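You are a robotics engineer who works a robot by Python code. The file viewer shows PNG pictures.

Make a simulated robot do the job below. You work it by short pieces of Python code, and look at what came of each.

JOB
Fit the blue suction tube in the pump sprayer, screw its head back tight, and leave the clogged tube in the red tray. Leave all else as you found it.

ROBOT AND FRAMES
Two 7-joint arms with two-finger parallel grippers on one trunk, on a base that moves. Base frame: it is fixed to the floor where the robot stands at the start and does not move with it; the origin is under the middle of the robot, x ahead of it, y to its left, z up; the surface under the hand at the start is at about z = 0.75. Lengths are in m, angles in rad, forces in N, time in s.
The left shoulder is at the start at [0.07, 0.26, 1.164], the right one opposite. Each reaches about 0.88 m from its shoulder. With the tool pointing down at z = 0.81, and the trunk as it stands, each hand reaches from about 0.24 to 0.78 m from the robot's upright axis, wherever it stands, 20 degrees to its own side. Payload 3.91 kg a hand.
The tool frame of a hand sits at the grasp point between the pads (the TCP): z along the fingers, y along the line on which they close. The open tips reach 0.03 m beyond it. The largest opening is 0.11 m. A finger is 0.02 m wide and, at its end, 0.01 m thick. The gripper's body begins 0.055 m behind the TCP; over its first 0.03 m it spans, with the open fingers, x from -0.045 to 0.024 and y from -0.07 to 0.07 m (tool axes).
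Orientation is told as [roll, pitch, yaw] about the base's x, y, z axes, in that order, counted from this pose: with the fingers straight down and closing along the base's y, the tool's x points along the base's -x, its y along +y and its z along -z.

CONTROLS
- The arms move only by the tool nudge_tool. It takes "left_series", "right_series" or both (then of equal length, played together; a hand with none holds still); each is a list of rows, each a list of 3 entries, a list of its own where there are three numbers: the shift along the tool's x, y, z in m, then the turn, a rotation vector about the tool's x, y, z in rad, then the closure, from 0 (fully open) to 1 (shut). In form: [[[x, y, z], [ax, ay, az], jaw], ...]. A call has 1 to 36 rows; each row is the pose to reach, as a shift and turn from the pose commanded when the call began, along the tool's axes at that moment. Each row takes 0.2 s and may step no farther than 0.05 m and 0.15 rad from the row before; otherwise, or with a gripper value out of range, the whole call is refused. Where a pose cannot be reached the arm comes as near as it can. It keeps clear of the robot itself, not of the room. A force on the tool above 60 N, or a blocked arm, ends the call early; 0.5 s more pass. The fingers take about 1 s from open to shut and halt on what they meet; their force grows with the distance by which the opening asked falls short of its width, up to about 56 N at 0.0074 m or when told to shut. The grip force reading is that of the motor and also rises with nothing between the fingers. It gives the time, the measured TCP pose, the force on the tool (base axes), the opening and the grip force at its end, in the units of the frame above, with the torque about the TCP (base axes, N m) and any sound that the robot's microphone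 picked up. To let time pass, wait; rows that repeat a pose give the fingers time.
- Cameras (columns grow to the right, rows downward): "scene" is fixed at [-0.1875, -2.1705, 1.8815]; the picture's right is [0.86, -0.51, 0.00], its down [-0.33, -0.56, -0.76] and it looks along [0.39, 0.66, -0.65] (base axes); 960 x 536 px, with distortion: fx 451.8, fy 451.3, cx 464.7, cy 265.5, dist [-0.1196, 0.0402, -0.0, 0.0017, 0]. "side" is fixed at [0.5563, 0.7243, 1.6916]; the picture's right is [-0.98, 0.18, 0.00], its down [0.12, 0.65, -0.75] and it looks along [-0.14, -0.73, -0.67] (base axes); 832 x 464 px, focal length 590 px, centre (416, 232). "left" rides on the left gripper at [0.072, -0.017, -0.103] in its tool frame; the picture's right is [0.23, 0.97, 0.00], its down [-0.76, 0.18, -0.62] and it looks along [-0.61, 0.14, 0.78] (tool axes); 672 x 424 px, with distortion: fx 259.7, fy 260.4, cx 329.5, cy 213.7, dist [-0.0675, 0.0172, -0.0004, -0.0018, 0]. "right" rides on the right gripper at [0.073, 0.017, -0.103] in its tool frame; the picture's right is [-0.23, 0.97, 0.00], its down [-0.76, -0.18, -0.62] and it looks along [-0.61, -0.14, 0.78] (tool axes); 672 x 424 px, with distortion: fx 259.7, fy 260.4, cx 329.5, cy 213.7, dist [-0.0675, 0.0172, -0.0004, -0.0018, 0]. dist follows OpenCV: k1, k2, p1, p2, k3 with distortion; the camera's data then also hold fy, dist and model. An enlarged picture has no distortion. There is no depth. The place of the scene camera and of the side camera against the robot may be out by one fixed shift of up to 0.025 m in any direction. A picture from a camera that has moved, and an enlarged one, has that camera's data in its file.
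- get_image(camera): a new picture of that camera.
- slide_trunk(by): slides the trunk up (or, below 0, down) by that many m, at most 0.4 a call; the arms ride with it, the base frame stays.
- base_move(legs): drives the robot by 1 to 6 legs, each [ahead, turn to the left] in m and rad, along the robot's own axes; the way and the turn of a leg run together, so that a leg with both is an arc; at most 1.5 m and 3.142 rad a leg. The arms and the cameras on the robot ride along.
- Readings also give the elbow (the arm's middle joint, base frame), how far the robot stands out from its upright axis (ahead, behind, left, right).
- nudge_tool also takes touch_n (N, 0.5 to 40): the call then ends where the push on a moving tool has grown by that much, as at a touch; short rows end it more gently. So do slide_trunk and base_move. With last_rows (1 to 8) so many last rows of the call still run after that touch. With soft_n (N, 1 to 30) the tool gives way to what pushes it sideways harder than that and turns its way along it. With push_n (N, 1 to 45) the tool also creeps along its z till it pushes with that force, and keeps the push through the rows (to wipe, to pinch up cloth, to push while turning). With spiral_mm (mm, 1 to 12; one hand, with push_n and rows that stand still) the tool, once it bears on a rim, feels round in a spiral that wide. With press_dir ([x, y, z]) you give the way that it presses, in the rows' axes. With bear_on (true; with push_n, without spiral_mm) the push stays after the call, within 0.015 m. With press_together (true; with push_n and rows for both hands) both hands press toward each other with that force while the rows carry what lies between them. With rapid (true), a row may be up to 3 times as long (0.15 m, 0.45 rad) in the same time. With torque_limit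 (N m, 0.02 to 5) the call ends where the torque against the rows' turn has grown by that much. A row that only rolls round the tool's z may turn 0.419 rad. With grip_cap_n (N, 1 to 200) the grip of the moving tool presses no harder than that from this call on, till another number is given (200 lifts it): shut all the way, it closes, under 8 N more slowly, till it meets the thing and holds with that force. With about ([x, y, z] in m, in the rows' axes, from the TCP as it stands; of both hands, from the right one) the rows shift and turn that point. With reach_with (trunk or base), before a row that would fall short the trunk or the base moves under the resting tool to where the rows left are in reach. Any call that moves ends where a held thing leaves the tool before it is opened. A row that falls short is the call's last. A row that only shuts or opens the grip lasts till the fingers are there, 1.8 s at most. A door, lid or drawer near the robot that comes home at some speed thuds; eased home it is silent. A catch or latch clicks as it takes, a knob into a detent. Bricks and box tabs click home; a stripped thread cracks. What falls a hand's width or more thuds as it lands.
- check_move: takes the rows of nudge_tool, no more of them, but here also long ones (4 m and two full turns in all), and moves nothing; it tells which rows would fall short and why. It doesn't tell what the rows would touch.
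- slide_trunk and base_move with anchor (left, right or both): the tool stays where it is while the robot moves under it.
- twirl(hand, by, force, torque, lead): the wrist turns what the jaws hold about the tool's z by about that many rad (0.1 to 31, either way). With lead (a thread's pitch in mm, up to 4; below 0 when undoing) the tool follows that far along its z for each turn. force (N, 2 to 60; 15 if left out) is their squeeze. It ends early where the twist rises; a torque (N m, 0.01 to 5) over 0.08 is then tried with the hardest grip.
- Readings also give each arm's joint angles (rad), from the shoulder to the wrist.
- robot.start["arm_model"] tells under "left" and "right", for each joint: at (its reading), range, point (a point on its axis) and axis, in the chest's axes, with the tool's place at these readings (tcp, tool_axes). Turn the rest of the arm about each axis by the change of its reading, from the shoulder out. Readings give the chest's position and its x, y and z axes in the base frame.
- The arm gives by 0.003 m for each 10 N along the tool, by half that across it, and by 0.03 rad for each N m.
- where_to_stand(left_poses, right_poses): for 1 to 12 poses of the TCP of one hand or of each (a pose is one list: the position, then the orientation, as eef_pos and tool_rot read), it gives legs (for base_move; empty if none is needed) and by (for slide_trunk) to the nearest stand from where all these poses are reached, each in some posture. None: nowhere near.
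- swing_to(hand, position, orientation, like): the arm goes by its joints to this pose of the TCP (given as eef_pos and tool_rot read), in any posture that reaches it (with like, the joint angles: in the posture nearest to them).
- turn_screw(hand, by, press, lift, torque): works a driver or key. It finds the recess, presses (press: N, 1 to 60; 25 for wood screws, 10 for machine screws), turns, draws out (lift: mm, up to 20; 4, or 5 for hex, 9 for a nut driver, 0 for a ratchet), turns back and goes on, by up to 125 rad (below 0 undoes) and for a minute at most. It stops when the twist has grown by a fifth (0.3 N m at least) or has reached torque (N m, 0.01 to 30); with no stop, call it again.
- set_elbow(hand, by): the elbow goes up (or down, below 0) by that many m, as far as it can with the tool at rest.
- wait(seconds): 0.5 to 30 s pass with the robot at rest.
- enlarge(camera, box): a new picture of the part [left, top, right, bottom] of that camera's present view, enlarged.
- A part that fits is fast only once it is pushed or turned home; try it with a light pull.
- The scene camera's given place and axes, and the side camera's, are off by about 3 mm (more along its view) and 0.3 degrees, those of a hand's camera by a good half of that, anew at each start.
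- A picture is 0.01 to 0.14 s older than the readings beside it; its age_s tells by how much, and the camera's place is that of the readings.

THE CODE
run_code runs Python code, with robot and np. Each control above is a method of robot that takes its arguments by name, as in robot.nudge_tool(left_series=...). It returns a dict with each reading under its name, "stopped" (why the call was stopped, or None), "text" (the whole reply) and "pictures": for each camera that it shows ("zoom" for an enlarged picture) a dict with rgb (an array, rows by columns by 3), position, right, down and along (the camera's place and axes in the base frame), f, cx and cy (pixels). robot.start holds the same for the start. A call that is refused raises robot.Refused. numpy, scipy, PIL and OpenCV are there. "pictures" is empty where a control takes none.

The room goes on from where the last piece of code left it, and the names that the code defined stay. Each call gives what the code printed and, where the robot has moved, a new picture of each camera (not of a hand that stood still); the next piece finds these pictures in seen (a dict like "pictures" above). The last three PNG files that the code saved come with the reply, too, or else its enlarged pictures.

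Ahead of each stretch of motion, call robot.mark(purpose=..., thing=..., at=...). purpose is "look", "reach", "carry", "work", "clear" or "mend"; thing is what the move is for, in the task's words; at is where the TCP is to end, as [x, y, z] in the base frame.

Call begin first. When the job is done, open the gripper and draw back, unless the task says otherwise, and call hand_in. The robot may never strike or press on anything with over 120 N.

Request:
begin()

```text
The code runs in /workdir/runs/start0.
t: 0.0
left_eef_pos: [0.3469, 0.5052, 1.1216]
left_tool_rot: [-0.001, 0.0, 0.0]
left_wrist_force: [0.2, 0.5, -0.7]
left_torque: [-0.01, -0.01, 0.0]
left_width: 0.1099
left_grasp_force: 0.1
left_joint angles: [0.0, 2.299, 0.07, 2.072, -1.218, 0.654, 2.218]
left_elbow: [0.0999, 0.5419, 1.417]
right_eef_pos: [0.3178, -0.0093, 1.121]
right_tool_rot: [0.001, -0.001, -0.002]
right_wrist_force: [0.4, 0.5, 0.1]
right_torque: [0.0, 0.01, 0.01]
right_width: 0.1101
right_grasp_force: 0.1
right_joint angles: [2.203, 0.054, -1.382, 2.136, -1.368, 0.637, -2.501]
right_elbow: [0.3743, -0.2489, 1.3908]
trunk travel left (down, up): [-0.674, 0.266]
robot x, y, heading: [-0.0005, -0.0002, 0.002]
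stands out: [0.457, 0.284, 0.624, 0.325]
chest position: [-0.0002, 0.0008, 1.1644]
chest axes: [[1.0, 0.0, -0.0001], [0.0, 1.0, -0.0002], [0.0001, 0.0002, 1.0]]
at 0 s; pictures: scene, right, left, side
```

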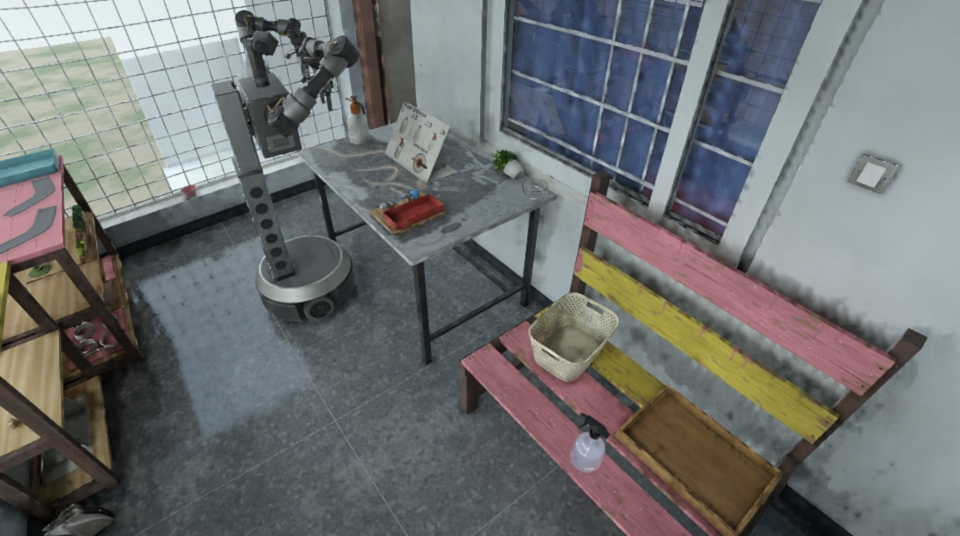

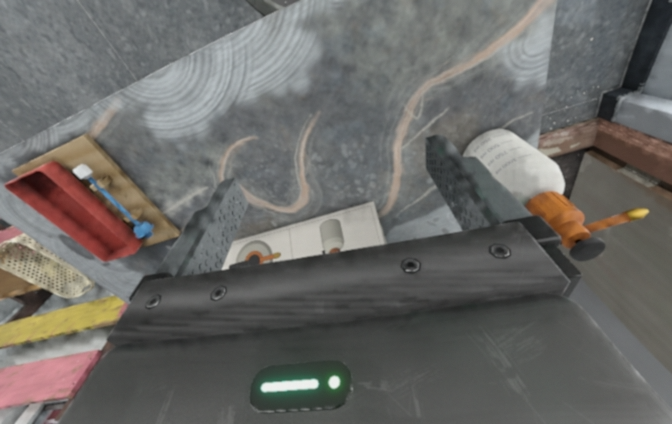

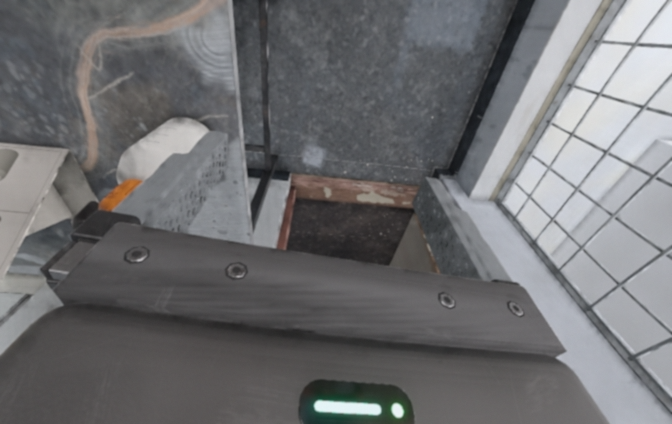

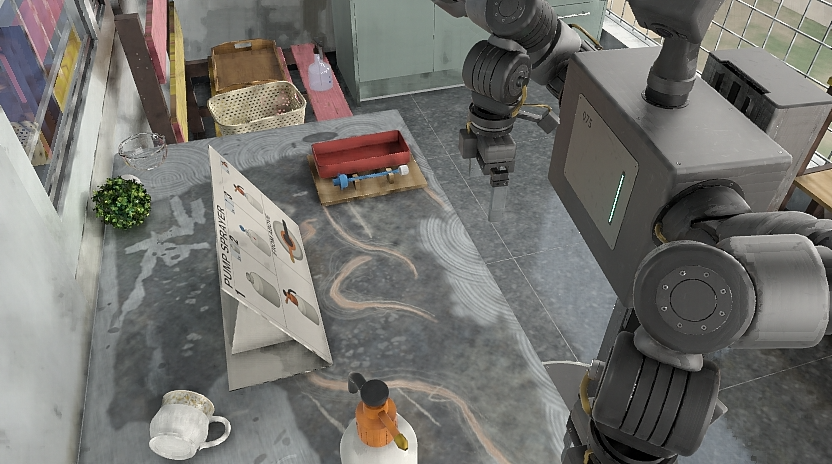

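```python
from PIL import Image
import cv2
def zoom(cam, box, name):
    r = robot.enlarge(camera=cam, box=box)
    p = r['pictures']['zoom']
    Image.fromarray(p['rgb']).save(name+'.png')
    return p
z1=zoom('scene',[370,90,470,190],'z1')
z2=zoom('side',[190,130,350,400],'z2')
z3=zoom('side',[300,120,440,215],'z3')
print(z1.keys(), z1['rgb'].shape)
print({k:v for k,v in z1.items() if k!='rgb'})
print(robot.start.keys())
print(robot.start['arm_model'])
```

```text
dict_keys(['position', 'right', 'down', 'along', 'f', 'cx', 'cy', 'age_s', 'rgb']) (538, 960, 3)
{'position': array([-0.1875, -2.1705,  1.8815]), 'right': array([ 0.8603, -0.5098,  0.    ]), 'down': array([-0.3295, -0.556 , -0.7631]), 'along': array([ 0.389 ,  0.6565, -0.6463]), 'f': 2333.1, 'cx': 717.0, 'cy': 929.2, 'age_s': 0.035}
dict_keys(['stopped', 'text', 't', 'left_eef_pos', 'left_tool_rot', 'left_wrist_force', 'left_torque', 'left_width', 'left_grasp_force', 'left_joint angles', 'left_elbow', 'right_eef_pos', 'right_tool_rot', 'right_wrist_force', 'right_torque', 'right_width', 'right_grasp_force', 'right_joint angles', 'right_elbow', 'trunk travel left (down, up)', 'robot x, y, heading', 'stands out', 'chest position', 'chest axes', 'pictures', 'arm_model'])
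{'left': {'at': [-0.00035, 2.29895, 0.06946, 2.07118, -1.21807, 0.65415, 2.21884], 'range': [[-1.15192, 2.96706], [-0.40143, 2.56563], [-2.56563, 2.56563], [0.03491, 2.51327], [-1.46608, 1.46608], [-2.00713, 2.00713], [-3.00197, 3.00197]], 'point': [[0.0699, 0.1875, 0.0001], [0.0699, 0.2599, 0.0001], [0.0699, 0.3446, 0.0757], [0.1009, 0.5408, 0.2536], [0.3188, 0.468, 0.2089], [0.3473, 0.5056, 0.1474], [0.3473, 0.5056, 0.0924]], 'axis': [[0.0, -1.0, -0.0002], [1.0, 0.0, -0.0002], [-0.0002, -0.7462, -0.6657], [0.0692, 0.6641, -0.7445], [-0.4788, -0.6326, -0.6088], [-0.7974, 0.6035, 0.0], [-0.0001, -0.0003, 1.0]], 'slides': [False, False, False, False, False, False, False], 'tcp': [0.3473, 0.5056, -0.0426], 'tool_axes': [[-1.0, -0.0001, -0.0001], [-0.0001, 1.0, 0.0003], [0.0001, 0.0003, -1.0]]}, 'right': {'at': [2.20191, 0.05393, -1.38282, 2.13558, -1.36851, 0.63705, -2.50123], 'range': [[-1.15192, 2.96706], [-0.40143, 2.56563], [-2.56563, 2.56563], [0.03491, 2.51327], [-1.46608, 1.46608], [-2.00713, 2.00713], [-3.00197, 3.00197]], 'point': [[0.0699, -0.188, 0.0], [0.0699, -0.2604, 0.0], [0.1614, -0.2665, 0.0669], [0.3728, -0.2504, 0.2287], [0.2794, -0.0366, 0.2097], [0.3164, -0.009, 0.1474], [0.3165, -0.009, 0.0924]], 'axis': [[0.0, -1.0, -0.0002], [0.5902, 0.0002, -0.8073], [0.8061, -0.054, 0.5893], [-0.5879, -0.1868, 0.7871], [0.6447, 0.4795, 0.5954], [-0.5968, 0.8024, 0.0], [0.0005, 0.0004, -1.0]], 'slides': [False, False, False, False, False, False, False], 'tcp': [0.3165, -0.0089, -0.0426], 'tool_axes': [[-1.0, 0.0009, -0.0005], [0.0009, 1.0, 0.0004], [0.0005, 0.0004, -1.0]]}}
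at 0 s; pictures: z1.png, z2.png, z3.png
```

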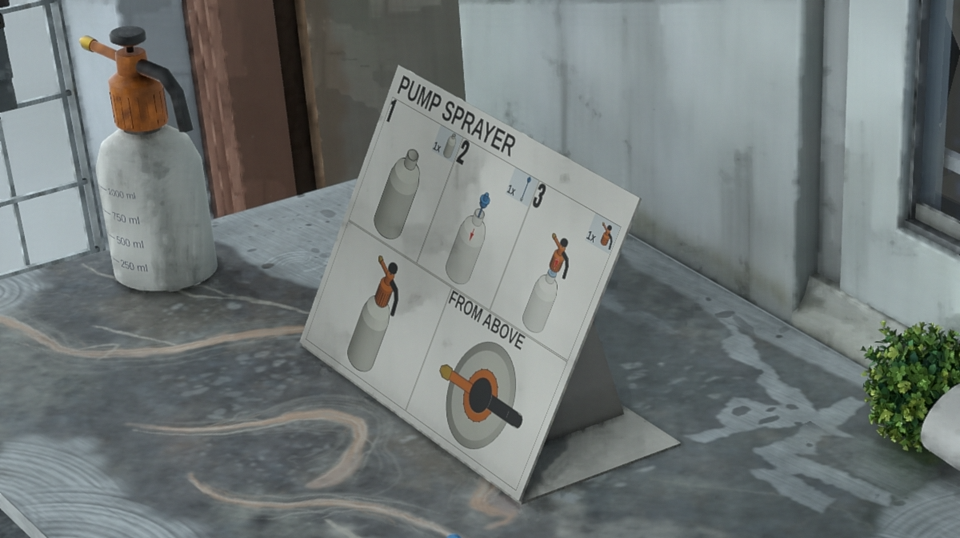

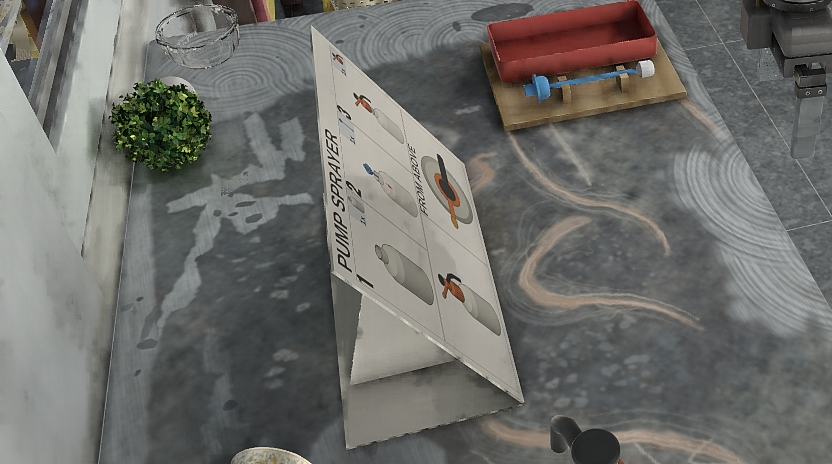

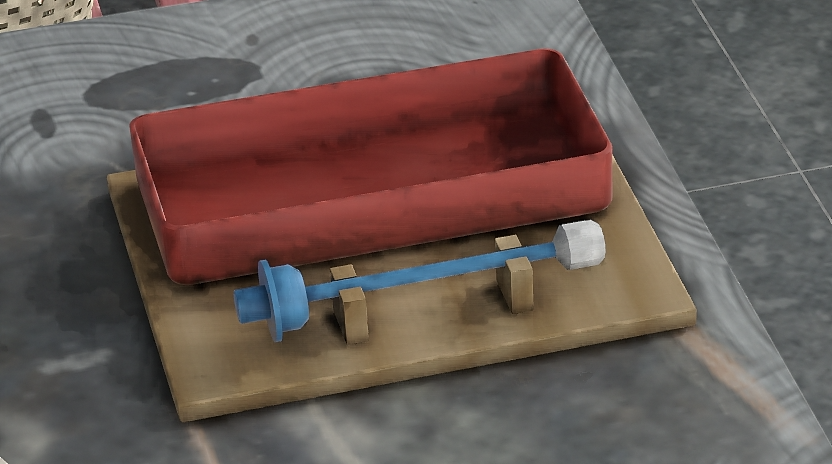

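```python
z4=zoom('scene',[385,100,455,180],'z4')
z5=zoom('scene',[335,88,385,150],'z5')
z6=zoom('side',[320,360,440,464],'z6')
for z in (z4,z5,z6): print({k:v for k,v in z.items() if k!='rgb'})
```

```text
{'position': array([-0.1875, -2.1705,  1.8815]), 'right': array([ 0.8603, -0.5098,  0.    ]), 'down': array([-0.3295, -0.556 , -0.7631]), 'along': array([ 0.389 ,  0.6565, -0.6463]), 'f': 2920.8, 'cx': 774.7, 'cy': 1093.2, 'age_s': 0.035}
{'position': array([-0.1875, -2.1705,  1.8815]), 'right': array([ 0.8603, -0.5098,  0.    ]), 'down': array([-0.3295, -0.556 , -0.7631]), 'along': array([ 0.389 ,  0.6565, -0.6463]), 'f': 3685.0, 'cx': 1354.5, 'cy': 1491.9, 'age_s': 0.035}
{'position': array([0.5563, 0.7243, 1.6916]), 'right': array([-0.9834,  0.1816,  0.    ]), 'down': array([ 0.1209,  0.6542, -0.7466]), 'along': array([-0.1356, -0.7341, -0.6653]), 'f': 2634.1, 'cx': 576.6, 'cy': -571.1, 'age_s': 0.072}
at 0 s; pictures: z4.png, z5.png, z6.png
```

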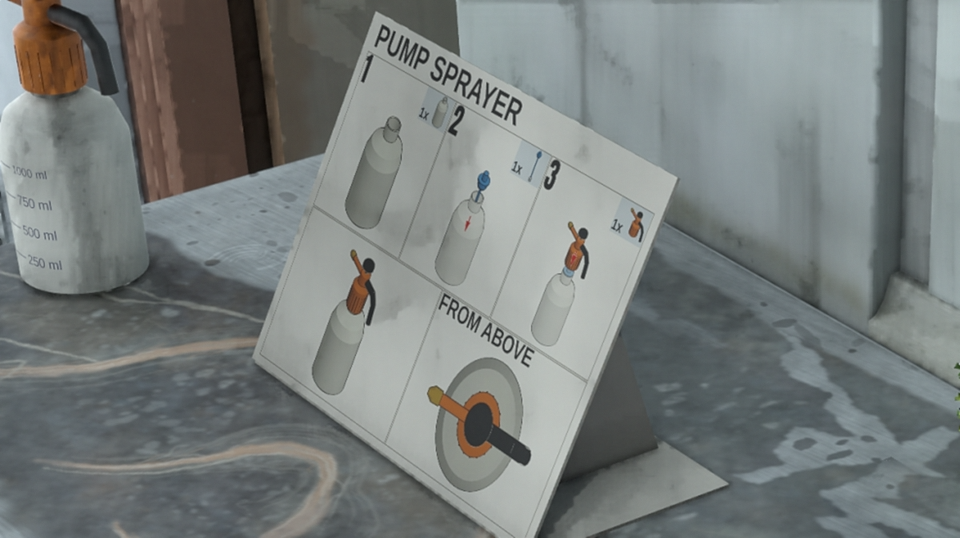

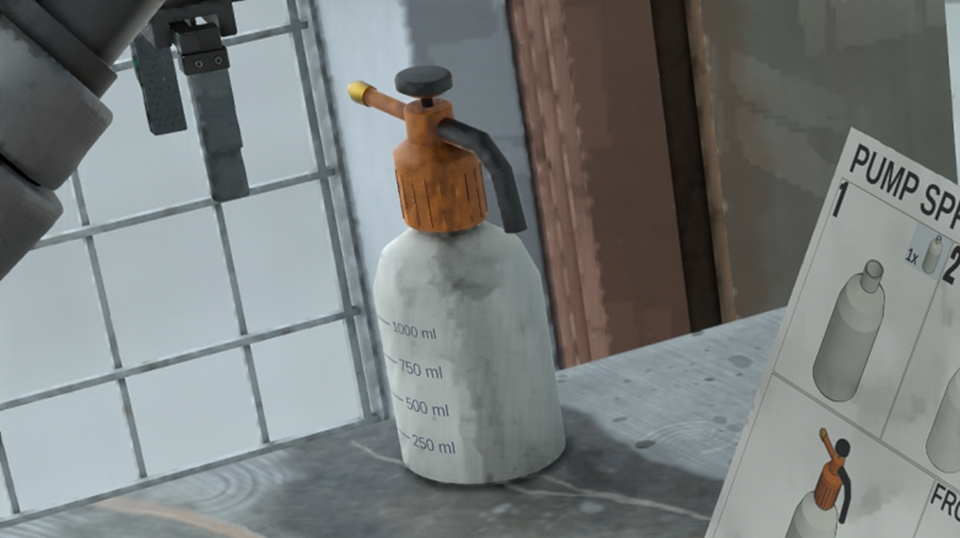

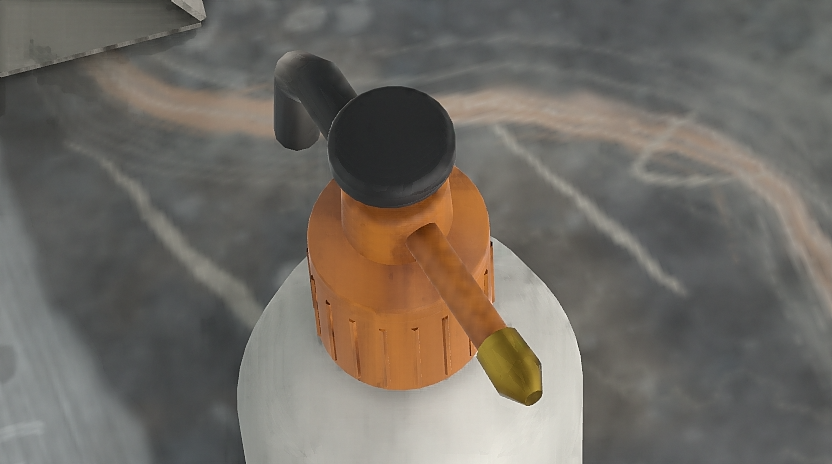

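```python
z7=zoom('right',[450,110,672,280],'z7')
z8=zoom('right',[0,120,200,280],'z8')
z9=zoom('scene',[365,180,455,240],'z9')
for z in (z7,z8,z9): print({k:v for k,v in z.items() if k!='rgb'})
for c in ('left','right','scene','side'): print({k:v for k,v in robot.start['pictures'][c].items() if k!='rgb'})
```

```text
{'position': array([0.244 , 0.0082, 1.2239]), 'right': array([ 2.293e-01,  9.733e-01, -6.000e-04]), 'down': array([ 0.7613, -0.179 ,  0.6233]), 'along': array([ 0.6066, -0.1433, -0.782 ]), 'f': 601.4, 'cx': -188.9, 'cy': 256.9, 'age_s': 0.014}
{'position': array([0.244 , 0.0082, 1.2239]), 'right': array([ 2.293e-01,  9.733e-01, -6.000e-04]), 'down': array([ 0.7613, -0.179 ,  0.6233]), 'along': array([ 0.6066, -0.1433, -0.782 ]), 'f': 645.5, 'cx': 923.9, 'cy': 246.7, 'age_s': 0.014}
{'position': array([-0.1875, -2.1705,  1.8815]), 'right': array([ 0.8603, -0.5098,  0.    ]), 'down': array([-0.3295, -0.556 , -0.7631]), 'along': array([ 0.389 ,  0.6565, -0.6463]), 'f': 3985.3, 'cx': 967.7, 'cy': 762.9, 'age_s': 0.035}
{'position': array([0.2736, 0.4908, 1.2236]), 'right': array([-2.279e-01,  9.737e-01, -7.000e-04]), 'down': array([0.7622, 0.179 , 0.622 ]), 'along': array([ 0.6058,  0.1412, -0.783 ]), 'f': 259.7, 'cx': 329.5, 'cy': 213.7, 'fy': 260.4, 'dist': array([-0.0675,  0.0172, -0.0004, -0.0018,  0.    ]), 'model': 'radial', 'age_s': 0.028}
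{'position': array([0.244 , 0.0082, 1.2239]), 'right': array([ 2.293e-01,  9.733e-01, -6.000e-04]), 'down': array([ 0.7613, -0.179 ,  0.6233]), 'along': array([ 0.6066, -0.1433, -0.782 ]), 'f': 259.7, 'cx': 329.5, 'cy': 213.7, 'fy': 260.4, 'dist': array([-0.0675,  0.0172, -0.0004, -0.0018,  0.    ]), 'model': 'radial', 'age_s': 0.014}
{'position': array([-0.1875, -2.1705,  1.8815]), 'right': array([ 0.8603, -0.5098,  0.    ]), 'down': array([-0.3295, -0.556 , -0.7631]), 'along': array([ 0.389 ,  0.6565, -0.6463]), 'f': 451.8, 'cx': 464.7, 'cy': 265.5, 'fy': 451.3, 'dist': array([-0.1196,  0.0402, -0.    ,  0.0017,  0.    ]), 'model': 'radial', 'age_s': 0.035}
{'position': array([0.5563, 0.7243, 1.6916]), 'right': array([-0.9834,  0.1816,  0.    ]), 'down': array([ 0.1209,  0.6542, -0.7466]), 'along': array([-0.1356, -0.7341, -0.6653]), 'f': 590.4, 'cx': 416.0, 'cy': 232.0, 'age_s': 0.072}
at 0 s; pictures: z7.png, z8.png, z9.png
```

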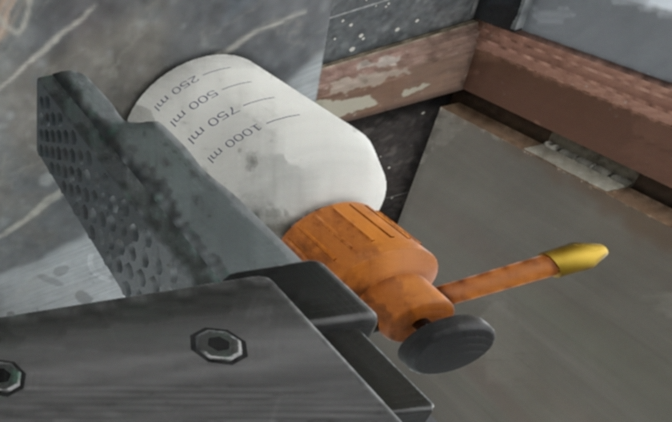

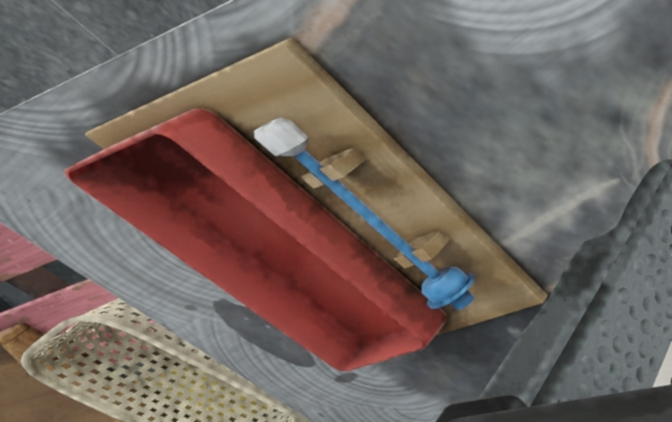

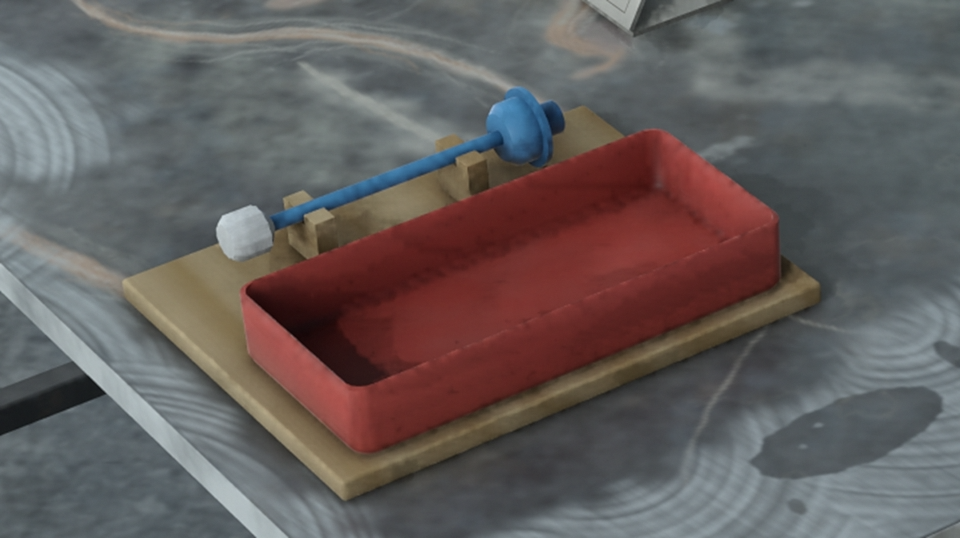

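```python
np.set_printoptions(precision=4, suppress=True)
def ray(p,u,v):
    if 'dist' in p:
        K=np.array([[p['f'],0,p['cx']],[0,p['fy'],p['cy']],[0,0,1]])
        x,y=cv2.undistortPoints(np.array([[[u,v]]],float),K,np.array(p['dist'],float))[0,0]
    else:
        x=(u-p['cx'])/p['f']; y=(v-p['cy'])/p['f']
    d=x*np.array(p['right'])+y*np.array(p['down'])+np.array(p['along'])
    return np.array(p['position'],float), d/np.linalg.norm(d)
def tri(*rays):
    A=np.zeros((3,3));b=np.zeros(3)
    for o,d in rays:
        M=np.eye(3)-np.outer(d,d);A+=M;b+=M@o
    X=np.linalg.solve(A,b)
    return X,[round(float(np.linalg.norm(np.cross(X-o,d))),4) for o,d in rays]
def onz(r,z):
    o,d=r; return o+d*(z-o[2])/d[2]
def proj(p,X):
    X=np.asarray(X,float)-np.array(p['position'])
    x=X@np.array(p['right']);y=X@np.array(p['down']);z=X@np.array(p['along'])
    x=x/z;y=y/z
    if 'dist' in p:
        k1,k2,p1,p2,k3=p['dist'];r2=x*x+y*y
        s=1+k1*r2+k2*r2**2+k3*r2**3
        xd=x*s+2*p1*x*y+p2*(r2+2*x*x);yd=y*s+p1*(r2+2*y*y)+2*p2*x*y
        return np.stack([p['f']*xd+p['cx'],p['fy']*yd+p['cy']],-1)
    return np.stack([p['f']*x+p['cx'],p['f']*y+p['cy']],-1)
print('knob top', tri(ray(z5,423,75),ray(z6,392,138)))
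print('knob top r', tri(ray(z5,423,75),ray(z7,452,348)), tri(ray(z6,392,138),ray(z7,452,348)))
print('nozzle', tri(ray(z5,349,89),ray(z6,535,398)), tri(ray(z6,535,398),ray(z7,607,251)),tri(ray(z5,349,89),ray(z7,607,251)))
print('filter', tri(ray(z3,580,244),ray(z9,245,232)), tri(ray(z3,580,244),ray(z8,280,137)),tri(ray(z9,245,232),ray(z8,280,137)))
print('flange', tri(ray(z3,270,301),ray(z9,530,127)))
print('board corner near-left top', tri(ray(z3,696,309),ray(z9,123,281)), tri(ray(z3,696,309),ray(z8,289,41)),tri(ray(z9,123,281),ray(z8,289,41)))
print('board corner far-left top', tri(ray(z3,180,406),ray(z9,582,106)), tri(ray(z3,180,406),ray(z8,544,302)),tri(ray(z9,582,106),ray(z8,544,302)))
print('tray', tri(ray(z3,612,146),ray(z9,243,289)), tri(ray(z3,555,49),ray(z9,355,388)), tri(ray(z3,131,120),ray(z9,779,217)), tri(ray(z3,170,226),ray(z9,657,128)))
za=zoom('side',[440,120,540,230],'za')
zb=zoom('scene',[290,50,360,120],'zb')
zc=zoom('left',[60,90,260,230],'zc')
```

```text
knob top (array([0.5362, 0.2775, 1.0167]), [0.0068, 0.0068])
knob top r (array([0.541 , 0.2739, 1.0157]), [0.0027, 0.0027]) (array([0.5332, 0.2737, 1.0136]), [0.0049, 0.0049])
nozzle (array([0.5062, 0.3524, 0.9906]), [0.0066, 0.0066]) (array([0.5051, 0.3498, 0.9898]), [0.0064, 0.0064]) (array([0.5111, 0.3471, 0.9915]), [0.0009, 0.0009])
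filter (array([ 0.3639, -0.5187,  0.7886]), [0.0042, 0.0042]) (array([ 0.3621, -0.5075,  0.7985]), [0.0025, 0.0025]) (array([ 0.3663, -0.5219,  0.7902]), [0.0009, 0.0009])
flange (array([ 0.5312, -0.5005,  0.7876]), [0.0046, 0.0046])
board corner near-left top (array([ 0.3069, -0.4871,  0.7607]), [0.0044, 0.0044]) (array([ 0.3069, -0.4679,  0.7755]), [0.001, 0.001]) (array([ 0.3106, -0.4865,  0.7597]), [0.001, 0.001])
board corner far-left top (array([ 0.5831, -0.4548,  0.761 ]), [0.0039, 0.0039]) (array([ 0.5797, -0.4486,  0.7664]), [0.0019, 0.0019]) (array([ 0.5857, -0.4562,  0.762 ]), [0.001, 0.001])
tray (array([ 0.3351, -0.5869,  0.8027]), [0.005, 0.005]) (array([ 0.349 , -0.6914,  0.8021]), [0.004, 0.004]) (array([ 0.5923, -0.6632,  0.8016]), [0.0037, 0.0037]) (array([ 0.5778, -0.5571,  0.802 ]), [0.0043, 0.0043])
at 0 s; pictures: za.png, zb.png, zc.png
```

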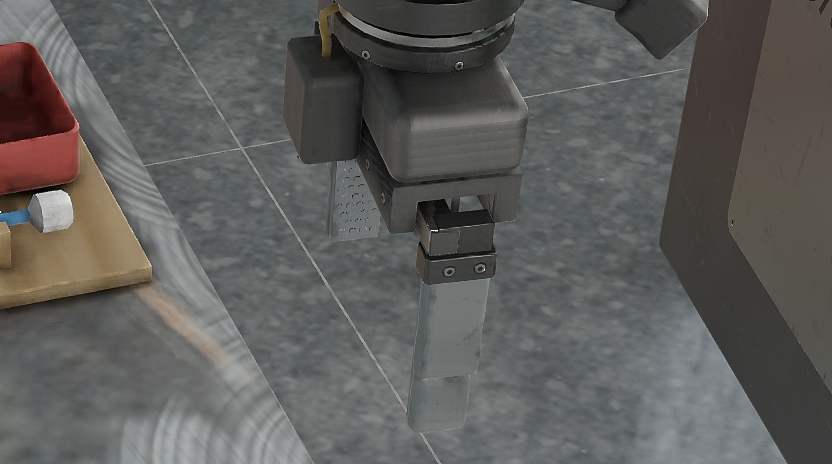

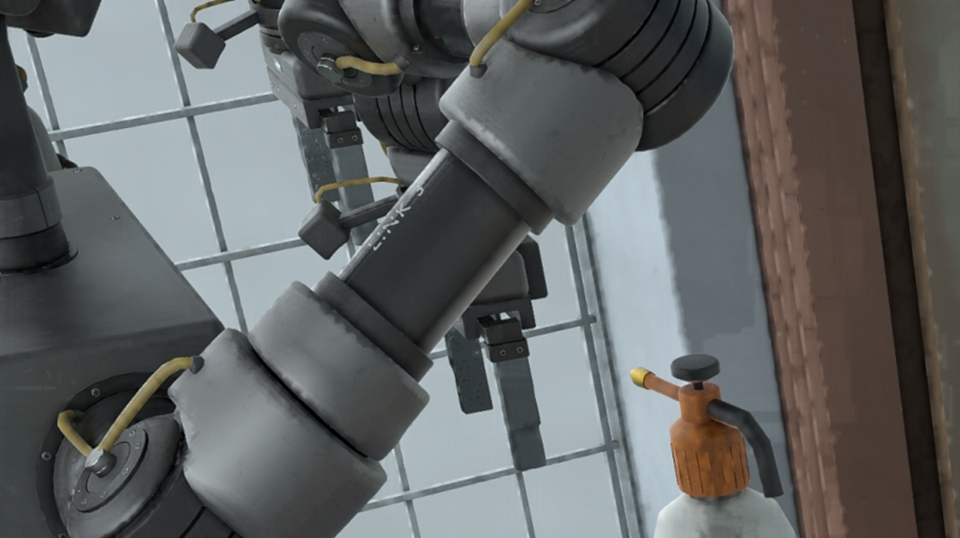

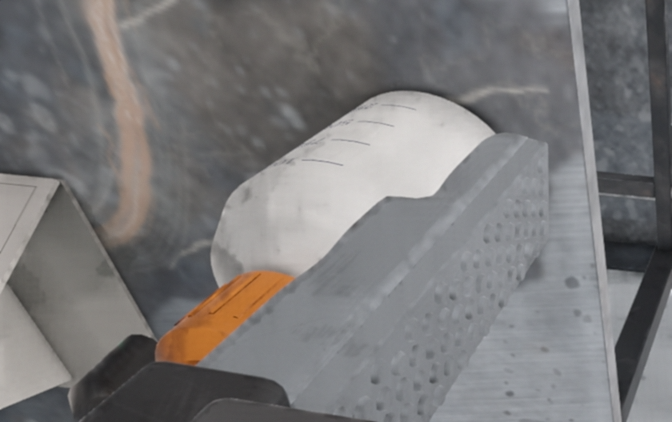

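```python
print(proj(za,[0.3178,0.0557,1.091]),proj(za,[0.3178,-0.0643,1.091]), za['f'])
print(proj(zb,[0.3469,0.4402,1.0916]),proj(zb,[0.3469,0.5602,1.0916]), zb['f'])
print(proj(z5,[0.3469,0.4402,1.0916]),proj(z5,[0.3469,0.5602,1.0916]), z5['f'])
from scipy.optimize import least_squares
def sh(p,s):
    q=dict(p);q['position']=np.array(p['position'])+s;return q
obs=[ # per point: list of (pic,cam,u,v)
 [(z5,'sc',423,75),(z6,'si',392,138)],
 [(z5,'sc',349,89),(z6,'si',535,398),(z7,'r',607,251)],
 [(z3,'si',580,244),(z9,'sc',245,232),(z8,'r',280,137)],
 [(z3,'si',696,309),(z9,'sc',123,281),(z8,'r',289,41)],
 [(z3,'si',180,406),(z9,'sc',582,106),(z8,'r',544,302)],
 [(z3,'si',555,49),(z9,'sc',355,388),(z8,'r',67,173)],
]
known=[(za,'si',437,430,[0.3178,0.0557,1.091]),(za,'si',355,240,[0.3178,-0.0643,1.091]),(zb,'sc',531,469,[0.3469,0.4402,1.0916]),(zb,'sc',478,412,[0.3469,0.5602,1.0916])]
def res(x):
    S={'sc':x[:3],'si':x[3:6],'r':np.zeros(3)};R=[]
    for ob in obs:
        rs=[ray(sh(p,S[c]),u,v) for p,c,u,v in ob];X,_=tri(*rs)
        for o,d in rs:R+=list(np.cross(X-o,d))
    for p,c,u,v,X in known:
        o,d=ray(sh(p,S[c]),u,v);R+=list(np.cross(np.array(X)-o,d))
    return np.r_[R,0.1*x]
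s=least_squares(res,np.zeros(6));print(s.x,np.abs(s.fun).max())
SC=s.x[:3];SI=s.x[3:]
S={'sc':SC,'si':SI,'r':np.zeros(3)}
for ob in obs: print(tri(*[ray(sh(p,S[c]),u,v) for p,c,u,v in ob]))
```

```text
[409.2104 424.2922] [328.9139 235.0732] 2490.4
[362.6554 245.7424] [321.3104 203.6865] 3150.0
[ 34.6329 -60.7807] [ -13.7341 -109.9795] 3685.0
[-0.046   0.1197  0.1094 -0.0752 -0.2218 -0.1605] 0.05483957667103412
(array([0.4629, 0.2675, 1.1723]), [0.0043, 0.0043])
(array([0.4304, 0.2704, 1.1109]), [0.0583, 0.019, 0.0557])
(array([ 0.3344, -0.3878,  0.8901]), [0.0084, 0.0081, 0.0076])
(array([ 0.287 , -0.3637,  0.8666]), [0.0127, 0.0199, 0.009])
(array([ 0.5127, -0.3468,  0.8709]), [0.0176, 0.024, 0.0074])
(array([ 0.3248, -0.5358,  0.8862]), [0.0073, 0.0046, 0.009])
at 0 s; pictures: none, as the robot has not moved
```

```python
known=[(za,'si',437,430,[0.3178,0.0557,1.091]),(za,'si',355,240,[0.3178,-0.0643,1.091]),(zb,'sc',531,469,[0.3178,-0.0743,1.091]),(zb,'sc',478,412,[0.3178,0.0457,1.091])]
print(proj(zb,known[2][4]),proj(zb,known[3][4]))
s=least_squares(res,np.zeros(6));print(s.x,np.abs(s.fun).max())
SC=s.x[:3];SI=s.x[3:]
S={'sc':SC,'si':SI,'r':np.zeros(3)}
for ob in obs: print(tri(*[ray(sh(p,S[c]),u,v) for p,c,u,v in ob]))
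s2=least_squares(lambda x:res(np.r_[x,x]),np.zeros(3));print(s2.x,np.abs(s2.fun).max())
```

```text
[532.5236 471.2756] [478.3229 414.2212]
[-0.0023 -0.0064  0.0006  0.0074 -0.0106 -0.0048] 0.0017925817318256154
(array([0.5392, 0.2719, 1.0171]), [0.0019, 0.0019])
(array([0.5094, 0.3459, 0.9913]), [0.0013, 0.0017, 0.0005])
(array([ 0.3669, -0.5236,  0.7876]), [0.0014, 0.0005, 0.0011])
(array([ 0.3104, -0.4899,  0.7585]), [0.002, 0.0003, 0.0018])
(array([ 0.5864, -0.458 ,  0.76  ]), [0.0004, 0.0001, 0.0003])
(array([ 0.3521, -0.6952,  0.8003]), [0.0013, 0.0004, 0.0011])
[ 0.0038 -0.0045 -0.0011] 0.006346786132005566
at 0 s; pictures: none, as the robot has not moved
```

```python
zd=zoom('scene',[342,92,368,118],'zd')
ze=zoom('scene',[342,110,372,148],'ze')
zf=zoom('side',[328,160,414,196],'zf')
print(zd['f'],ze['f'],zf['f'])
def prof(p,u,v,ax):
    o,d=ray(p,u,v); t=((np.array(ax)-o[:2])@d[:2])/(d[:2]@d[:2]); X=o+t*d
    n=np.array([d[1],-d[0]]);n/=np.linalg.norm(n)
    return round(float((X[:2]-ax)@n),4), round(float(X[2]),4)
AX=np.array([0.5392,0.2719])
q=sh(z5,SC)
for n,u,v in [('knobL',395,78),('knobR',451,73),('knobLb',396,88),('knobRb',452,83),('stemL',404,110),('stemR',452,105),('collarL',394,158),('collarR',482,152),('collarLb',402,215),('collarRb',488,208),('shL',374,285),('shR',541,275),('botL',401,452),('botR',566,437),('handle end',516,228)]:
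    print(n,prof(q,u,v,AX))
```

```text
6405.0 6045.1 5711.7
knobL (-0.0165, 1.017)
knobR (0.0202, 1.0172)
knobLb (-0.0169, 1.0105)
knobRb (0.0198, 1.0106)
stemL (-0.0141, 0.9957)
stemR (0.0175, 0.9962)
collarL (-0.0258, 0.9646)
collarR (0.0324, 0.9635)
collarLb (-0.0269, 0.9259)
collarRb (0.0307, 0.9253)
shL (-0.0533, 0.88)
shR (0.0594, 0.8761)
botL (-0.055, 0.7591)
botR (0.0604, 0.7577)
handle end (0.0473, 0.9101)
at 0 s; pictures: zd.png, ze.png, zf.png
```

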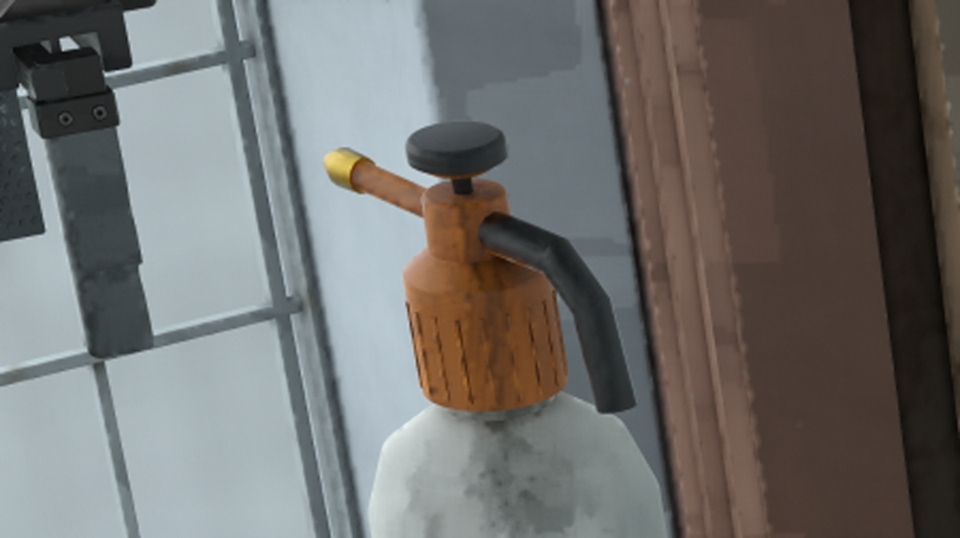

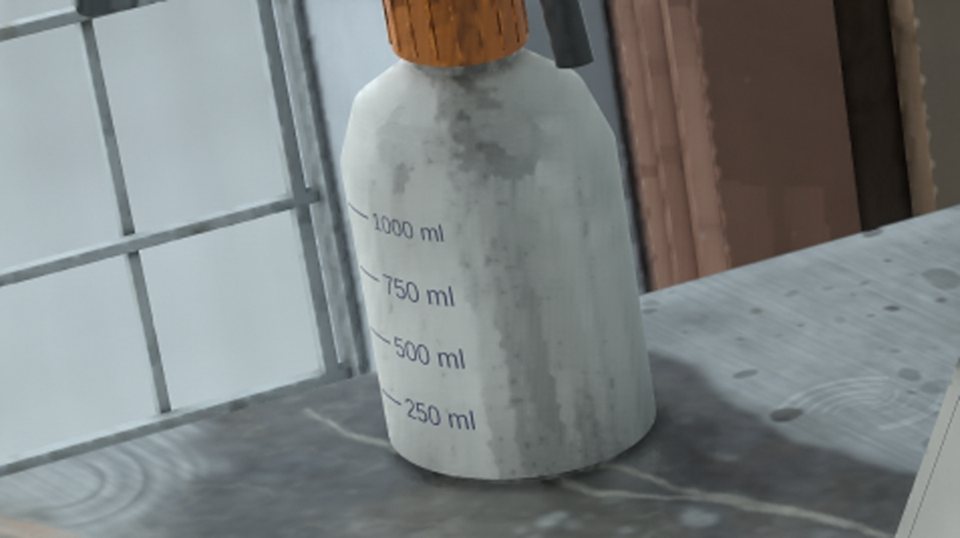

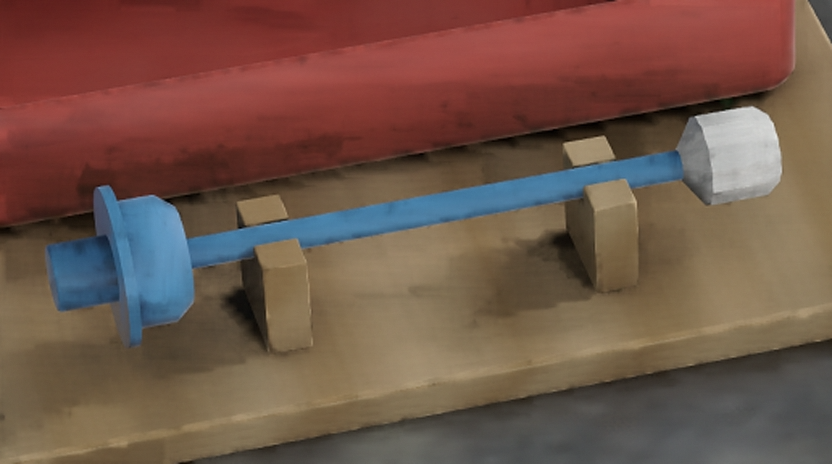

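```python
AX=np.array([0.5412,0.2715])
q=sh(ze,SC)
for n,u,v in [('L0',341,163),('R0',617,138),('L1',355,97),('R1',584,82),('L2',400,61),('R2',530,50),('Lb',388,432),('Rb',656,412),('cL',390,40),('cR',528,32)]:
    print(n,prof(q,u,v,AX))
q=sh(zd,SC)
for n,u,v in [('kL',405,143),('kR',506,138),('kLb',408,160),('kRb',508,155),('sL',421,198),('sR',506,192),('cL',403,275),('cLb',421,385),('cRb',567,376)]:
    print(n,prof(q,u,v,AX))
q6=sh(z6,SI)
for n,u,v in [('kL',328,145),('kR',456,140),('cL',307,240),('cR',491,228),('bL',237,400),('bR',583,380)]:
    print('side',n,prof(q6,u,v,AX))
for n,u,v in [('kL',399,358),('kR',494,330),('cR',437,265),('bR',340,113),('bR2',260,67),('b3',376,148),('b4',387,180)]:
    print('right',n,prof(z7,u,v,AX))
for n,u,v in [('bL',300,146),('bL2',232,193),('bL3',370,99),('b4',211,250),('cL',190,311)]:
    print('left',n,prof(zc,u,v,AX))
H,e=tri(ray(q,617,407),ray(q6,296,133));print('handle end',H,e,np.linalg.norm(H[:2]-AX),np.degrees(np.arctan2(*(H[:2]-AX)[::-1])))
N,e=tri(ray(q,326,160),ray(q6,535,398),ray(z7,607,251));print('nozzle',N,e,np.linalg.norm(N[:2]-AX),np.degrees(np.arctan2(*(N[:2]-AX)[::-1])))
q1=sh(z1,SC);q2=sh(z2,SI)
print('card',tri(ray(q1,301,345),ray(q2,523,403)),tri(ray(q1,398,65),ray(q2,331,271)),tri(ray(q1,640,198),ray(q2,311,26)),tri(ray(q1,520,503),ray(q2,465,165)))
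ps=sh(robot.start['pictures']['side'],SI);pc=sh(robot.start['pictures']['scene'],SC)
print('table',[onz(ray(pc,u,v),0.75) for u,v in [(300,152),(412,262),(556,196)]],'mug',onz(ray(ps,180,440),0.76))
qf=sh(zf,SI);q9=sh(z9,SC)
for n,u,v in [('stub end',52,277),('flange',117,266),('plug end',188,253),('filter start',682,165),('filter end',779,149)]:
    print(n,onz(ray(qf,u,v),0.787))
print('flange',tri(ray(qf,117,266),ray(q9,529,127)),tri(ray(qf,117,266),ray(q9,529,127),ray(z8,453,292)))
d=(np.array([0.53,-0.5,0.787])-qf['position'])@qf['along'];k=d/qf['f'];print('mm/px',k*1000,'stub',68*k,'flange',163*k,'plug',130*k,'filter',93*k)
```

```text
L0 (-0.0566, 0.876)
R0 (0.0577, 0.8756)
L1 (-0.0463, 0.9031)
R1 (0.0475, 0.9005)
L2 (-0.0257, 0.9161)
R2 (0.0275, 0.9157)
Lb (-0.0568, 0.7569)
Rb (0.0572, 0.7535)
cL (-0.0283, 0.9252)
cR (0.0278, 0.9233)
kL (-0.019, 1.0171)
kR (0.0188, 1.0158)
kLb (-0.0189, 1.0107)
kRb (0.0185, 1.0094)
sL (-0.0165, 0.996)
sR (0.0156, 0.9955)
cL (-0.028, 0.9674)
cLb (-0.0282, 0.9243)
cRb (0.0279, 0.9227)
side kL (-0.0149, 1.0168)
side kR (0.0226, 1.0128)
side cL (-0.0244, 0.9688)
side cR (0.0319, 0.965)
side bL (-0.053, 0.888)
side bR (0.0603, 0.8768)
right kL (0.0172, 1.0061)
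right kR (-0.0199, 1.0152)
right cR (-0.0267, 0.9721)
right bR (-0.0608, 0.8513)
right bR2 (-0.0582, 0.7635)
right b3 (-0.0556, 0.8903)
right b4 (-0.0452, 0.9121)
left bL (0.0597, 0.8223)
left bL2 (0.0591, 0.8817)
left bL3 (0.0599, 0.7442)
left b4 (0.0451, 0.915)
left cL (0.0314, 0.9477)
handle end [0.5664 0.2064 0.9293] [0.0015, 0.0015] 0.06980248665777739 -68.80204166832023
nozzle [0.5094 0.3461 0.9917] [0.0014, 0.0017, 0.0004] 0.08104830065713399 113.08078168028047
card (array([0.5994, 0.0249, 0.7515]), [0.0008, 0.0008]) (array([0.7478, 0.0449, 1.0152]), [0.0002, 0.0002]) (array([ 0.7973, -0.371 ,  1.0139]), [0.0015, 0.0015]) (array([ 0.6484, -0.3912,  0.7519]), [0.0011, 0.0011])
table [array([0.1935, 0.3169, 0.75  ]), array([ 0.3246, -0.9033,  0.75  ]), array([ 1.1291, -0.8067,  0.75  ])] mug [0.8633 0.1384 0.76  ]
stub end [ 0.5517 -0.5014  0.787 ]
flange [ 0.5345 -0.5031  0.787 ]
plug end [ 0.5157 -0.5054  0.787 ]
filter start [ 0.3818 -0.5207  0.787 ]
filter end [ 0.355  -0.5232  0.787 ]
flange (array([ 0.5345, -0.5035,  0.7867]), [0.0, 0.0]) (array([ 0.5348, -0.5036,  0.7871]), [0.0004, 0.0004, 0.0008])
mm/px 0.26160341520892655 stub 0.017789032234207004 flange 0.042641356679055026 plug 0.03400844397716045 filter 0.02432911761443017
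at 0 s; pictures: none, as the robot has not moved
```

```python
from scipy.spatial.transform import Rotation as Rot, Slerp
R0=np.diag([-1.,1,-1])
def RM(rpy): return Rot.from_euler('xyz',rpy).as_matrix()@R0
def RPY(R): return Rot.from_matrix(R@R0.T).as_euler('xyz')
AM=robot.start['arm_model']
CH=np.array(robot.start['chest position'])
def fk(h,q,ch=None,pts=False):
    ch=CH if ch is None else ch
    m=AM[h];R=np.eye(3);t=np.zeros(3);P=[]
    for i in range(7):
        a=np.array(m['axis'][i]);a=a/np.linalg.norm(a);p=np.array(m['point'][i])
        P.append(R@p+t+ch)
        Ri=Rot.from_rotvec(a*(q[i]-m['at'][i])).as_matrix()
        t=R@(p-Ri@p)+t;R=R@Ri
    X=R@np.array(m['tcp'])+t+ch;Rt=R@np.array(m['tool_axes']).T
    return (X,Rt,np.array(P)) if pts else (X,Rt)
def ik(h,X,R,q0,ch=None,w=0.003):
    rg=np.array(AM[h]['range']);q0=np.clip(q0,rg[:,0]+.02,rg[:,1]-.02)
    def f(q):
        x,r=fk(h,q,ch);return np.r_[x-X,0.3*Rot.from_matrix(r@R.T).as_rotvec(),w*(q-q0)]
    s=least_squares(f,q0,bounds=(rg[:,0]+.01,rg[:,1]-.01))
    return s.x,float(np.linalg.norm(s.fun[:6]))
AX=np.array([0.539,0.271])
qr=np.array(robot.start['right_joint angles']);ql=np.array(robot.start['left_joint angles'])
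def track(h,q,X1,R1,n=12,ch=None):
    X0,Ra=fk(h,q,ch);sl=Slerp([0,1],Rot.from_matrix([Ra,R1]));em=0
    for t in np.linspace(0,1,n+1)[1:]:
        q,e=ik(h,X0+(X1-X0)*t,sl(t).as_matrix(),q,ch);em=max(em,e)
    return q,em
for yaw in (0.6,0.9,1.2):
    R=RM([0,-np.pi/2,yaw]);d=R[:,2]
    q=qr
    for z in (0.902,0.975,1.2):
        X=np.r_[AX,z]-0.02*d
        q,e=track('right',q,X,R);print(yaw,z,q,round(e,4),fk('right',q,pts=True)[2][3])
    q,e=track('right',q,np.array([0.55,-0.6,0.95]),RM([0,0,0.115]));print(' tray',q,round(e,4))
    q,e=track('right',q,np.array([0.56,-0.61,0.81]),RM([0,0,0.115]));print(' tray',q,round(e,4))
q,e=track('left',ql,np.r_[AX,1.07],RM([0,0,0]));print('L',q,e,fk('left',q,pts=True)[2][3])
q,e=track('left',q,np.r_[AX,0.972],RM([0,0,0]));print('L',q,e,fk('left',q,pts=True)[2][3])
print(robot.where_to_stand(left_poses=[[*AX,0.972,0,0,0],[*AX,1.08,0,0,0]],right_poses=[[0.527,0.255,0.902,0,-1.57,0.9],[0.527,0.255,1.2,0,-1.57,0.9],[0.56,-0.61,0.81,0,0,0.115],[0.545,-0.5,0.81,0,0,0.115]])['text'])
```

```text
0.6 0.902 [ 1.4159 -0.3914 -1.9916  1.6521 -1.3622 -1.7092 -2.992 ] 0.0967 [ 0.4027 -0.089   1.0997]
0.6 0.975 [ 1.5788 -0.3914 -1.9222  1.7089 -1.3397 -1.5915 -2.992 ] 0.0751 [ 0.4084 -0.0883  1.1566]
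0.6 1.2 [ 2.3368 -0.3914 -1.9342  1.7291 -0.8994 -0.9749 -2.992 ] 0.0295 [ 0.3214 -0.0884  1.3914]
 tray [ 2.1005  0.8001 -2.4092  2.3338 -1.4561 -0.3907 -2.992 ] 0.2788
 tray [ 1.8364  0.6653 -2.5556  2.1133 -1.2588 -0.5816 -2.992 ] 0.2871
0.9 0.902 [ 1.4922 -0.3914 -2.1423  1.7946 -1.4561 -1.8045 -2.7441] 0.1349 [ 0.4072 -0.0911  1.1211]
0.9 0.975 [ 1.6309 -0.3914 -2.0196  1.8585 -1.4561 -1.6859 -2.7848] 0.1178 [ 0.409  -0.0894  1.1715]
0.9 1.2 [ 2.5588 -0.3914 -2.1699  1.8507 -0.4072 -0.9329 -2.992 ] 0.0674 [ 0.2713 -0.0916  1.4387]
 tray [ 2.1005  0.8001 -2.4092  2.3338 -1.4561 -0.3907 -2.992 ] 0.2788
 tray [ 1.8364  0.6653 -2.5556  2.1133 -1.2588 -0.5816 -2.992 ] 0.2871
1.2 0.902 [ 1.5758 -0.3914 -2.3627  1.8956 -1.4561 -1.9971 -2.4835] 0.1815 [ 0.4113 -0.095   1.1442]
1.2 0.975 [ 1.7242 -0.3914 -2.2571  1.9829 -1.4561 -1.9077 -2.4911] 0.1682 [ 0.4093 -0.093   1.1972]
1.2 1.2 [ 2.2148 -0.3914 -2.0151  2.1073 -1.4561 -1.6163 -2.3343] 0.1651 [ 0.3488 -0.0893  1.3575]
 tray [ 2.1005  0.8001 -2.4092  2.3338 -1.4561 -0.3907 -2.992 ] 0.2788
 tray [ 1.8364  0.6653 -2.5556  2.1133 -1.2588 -0.5816 -2.992 ] 0.2871
L [-1.0051  2.5556  1.2093  1.7052 -1.4561  0.4517  2.636 ] 0.008966188096801065 [0.3553 0.4457 1.3329]
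L [-1.1419  2.5556  1.1025  1.7623 -1.2771  0.304   2.7101] 0.0041097295783464 [0.3761 0.4468 1.2893]
legs: [[0.0, -0.785], [0.1061, 0.0], [0.0, 0.785]]
by: -0.1
at 0 s; pictures: scene, side
```

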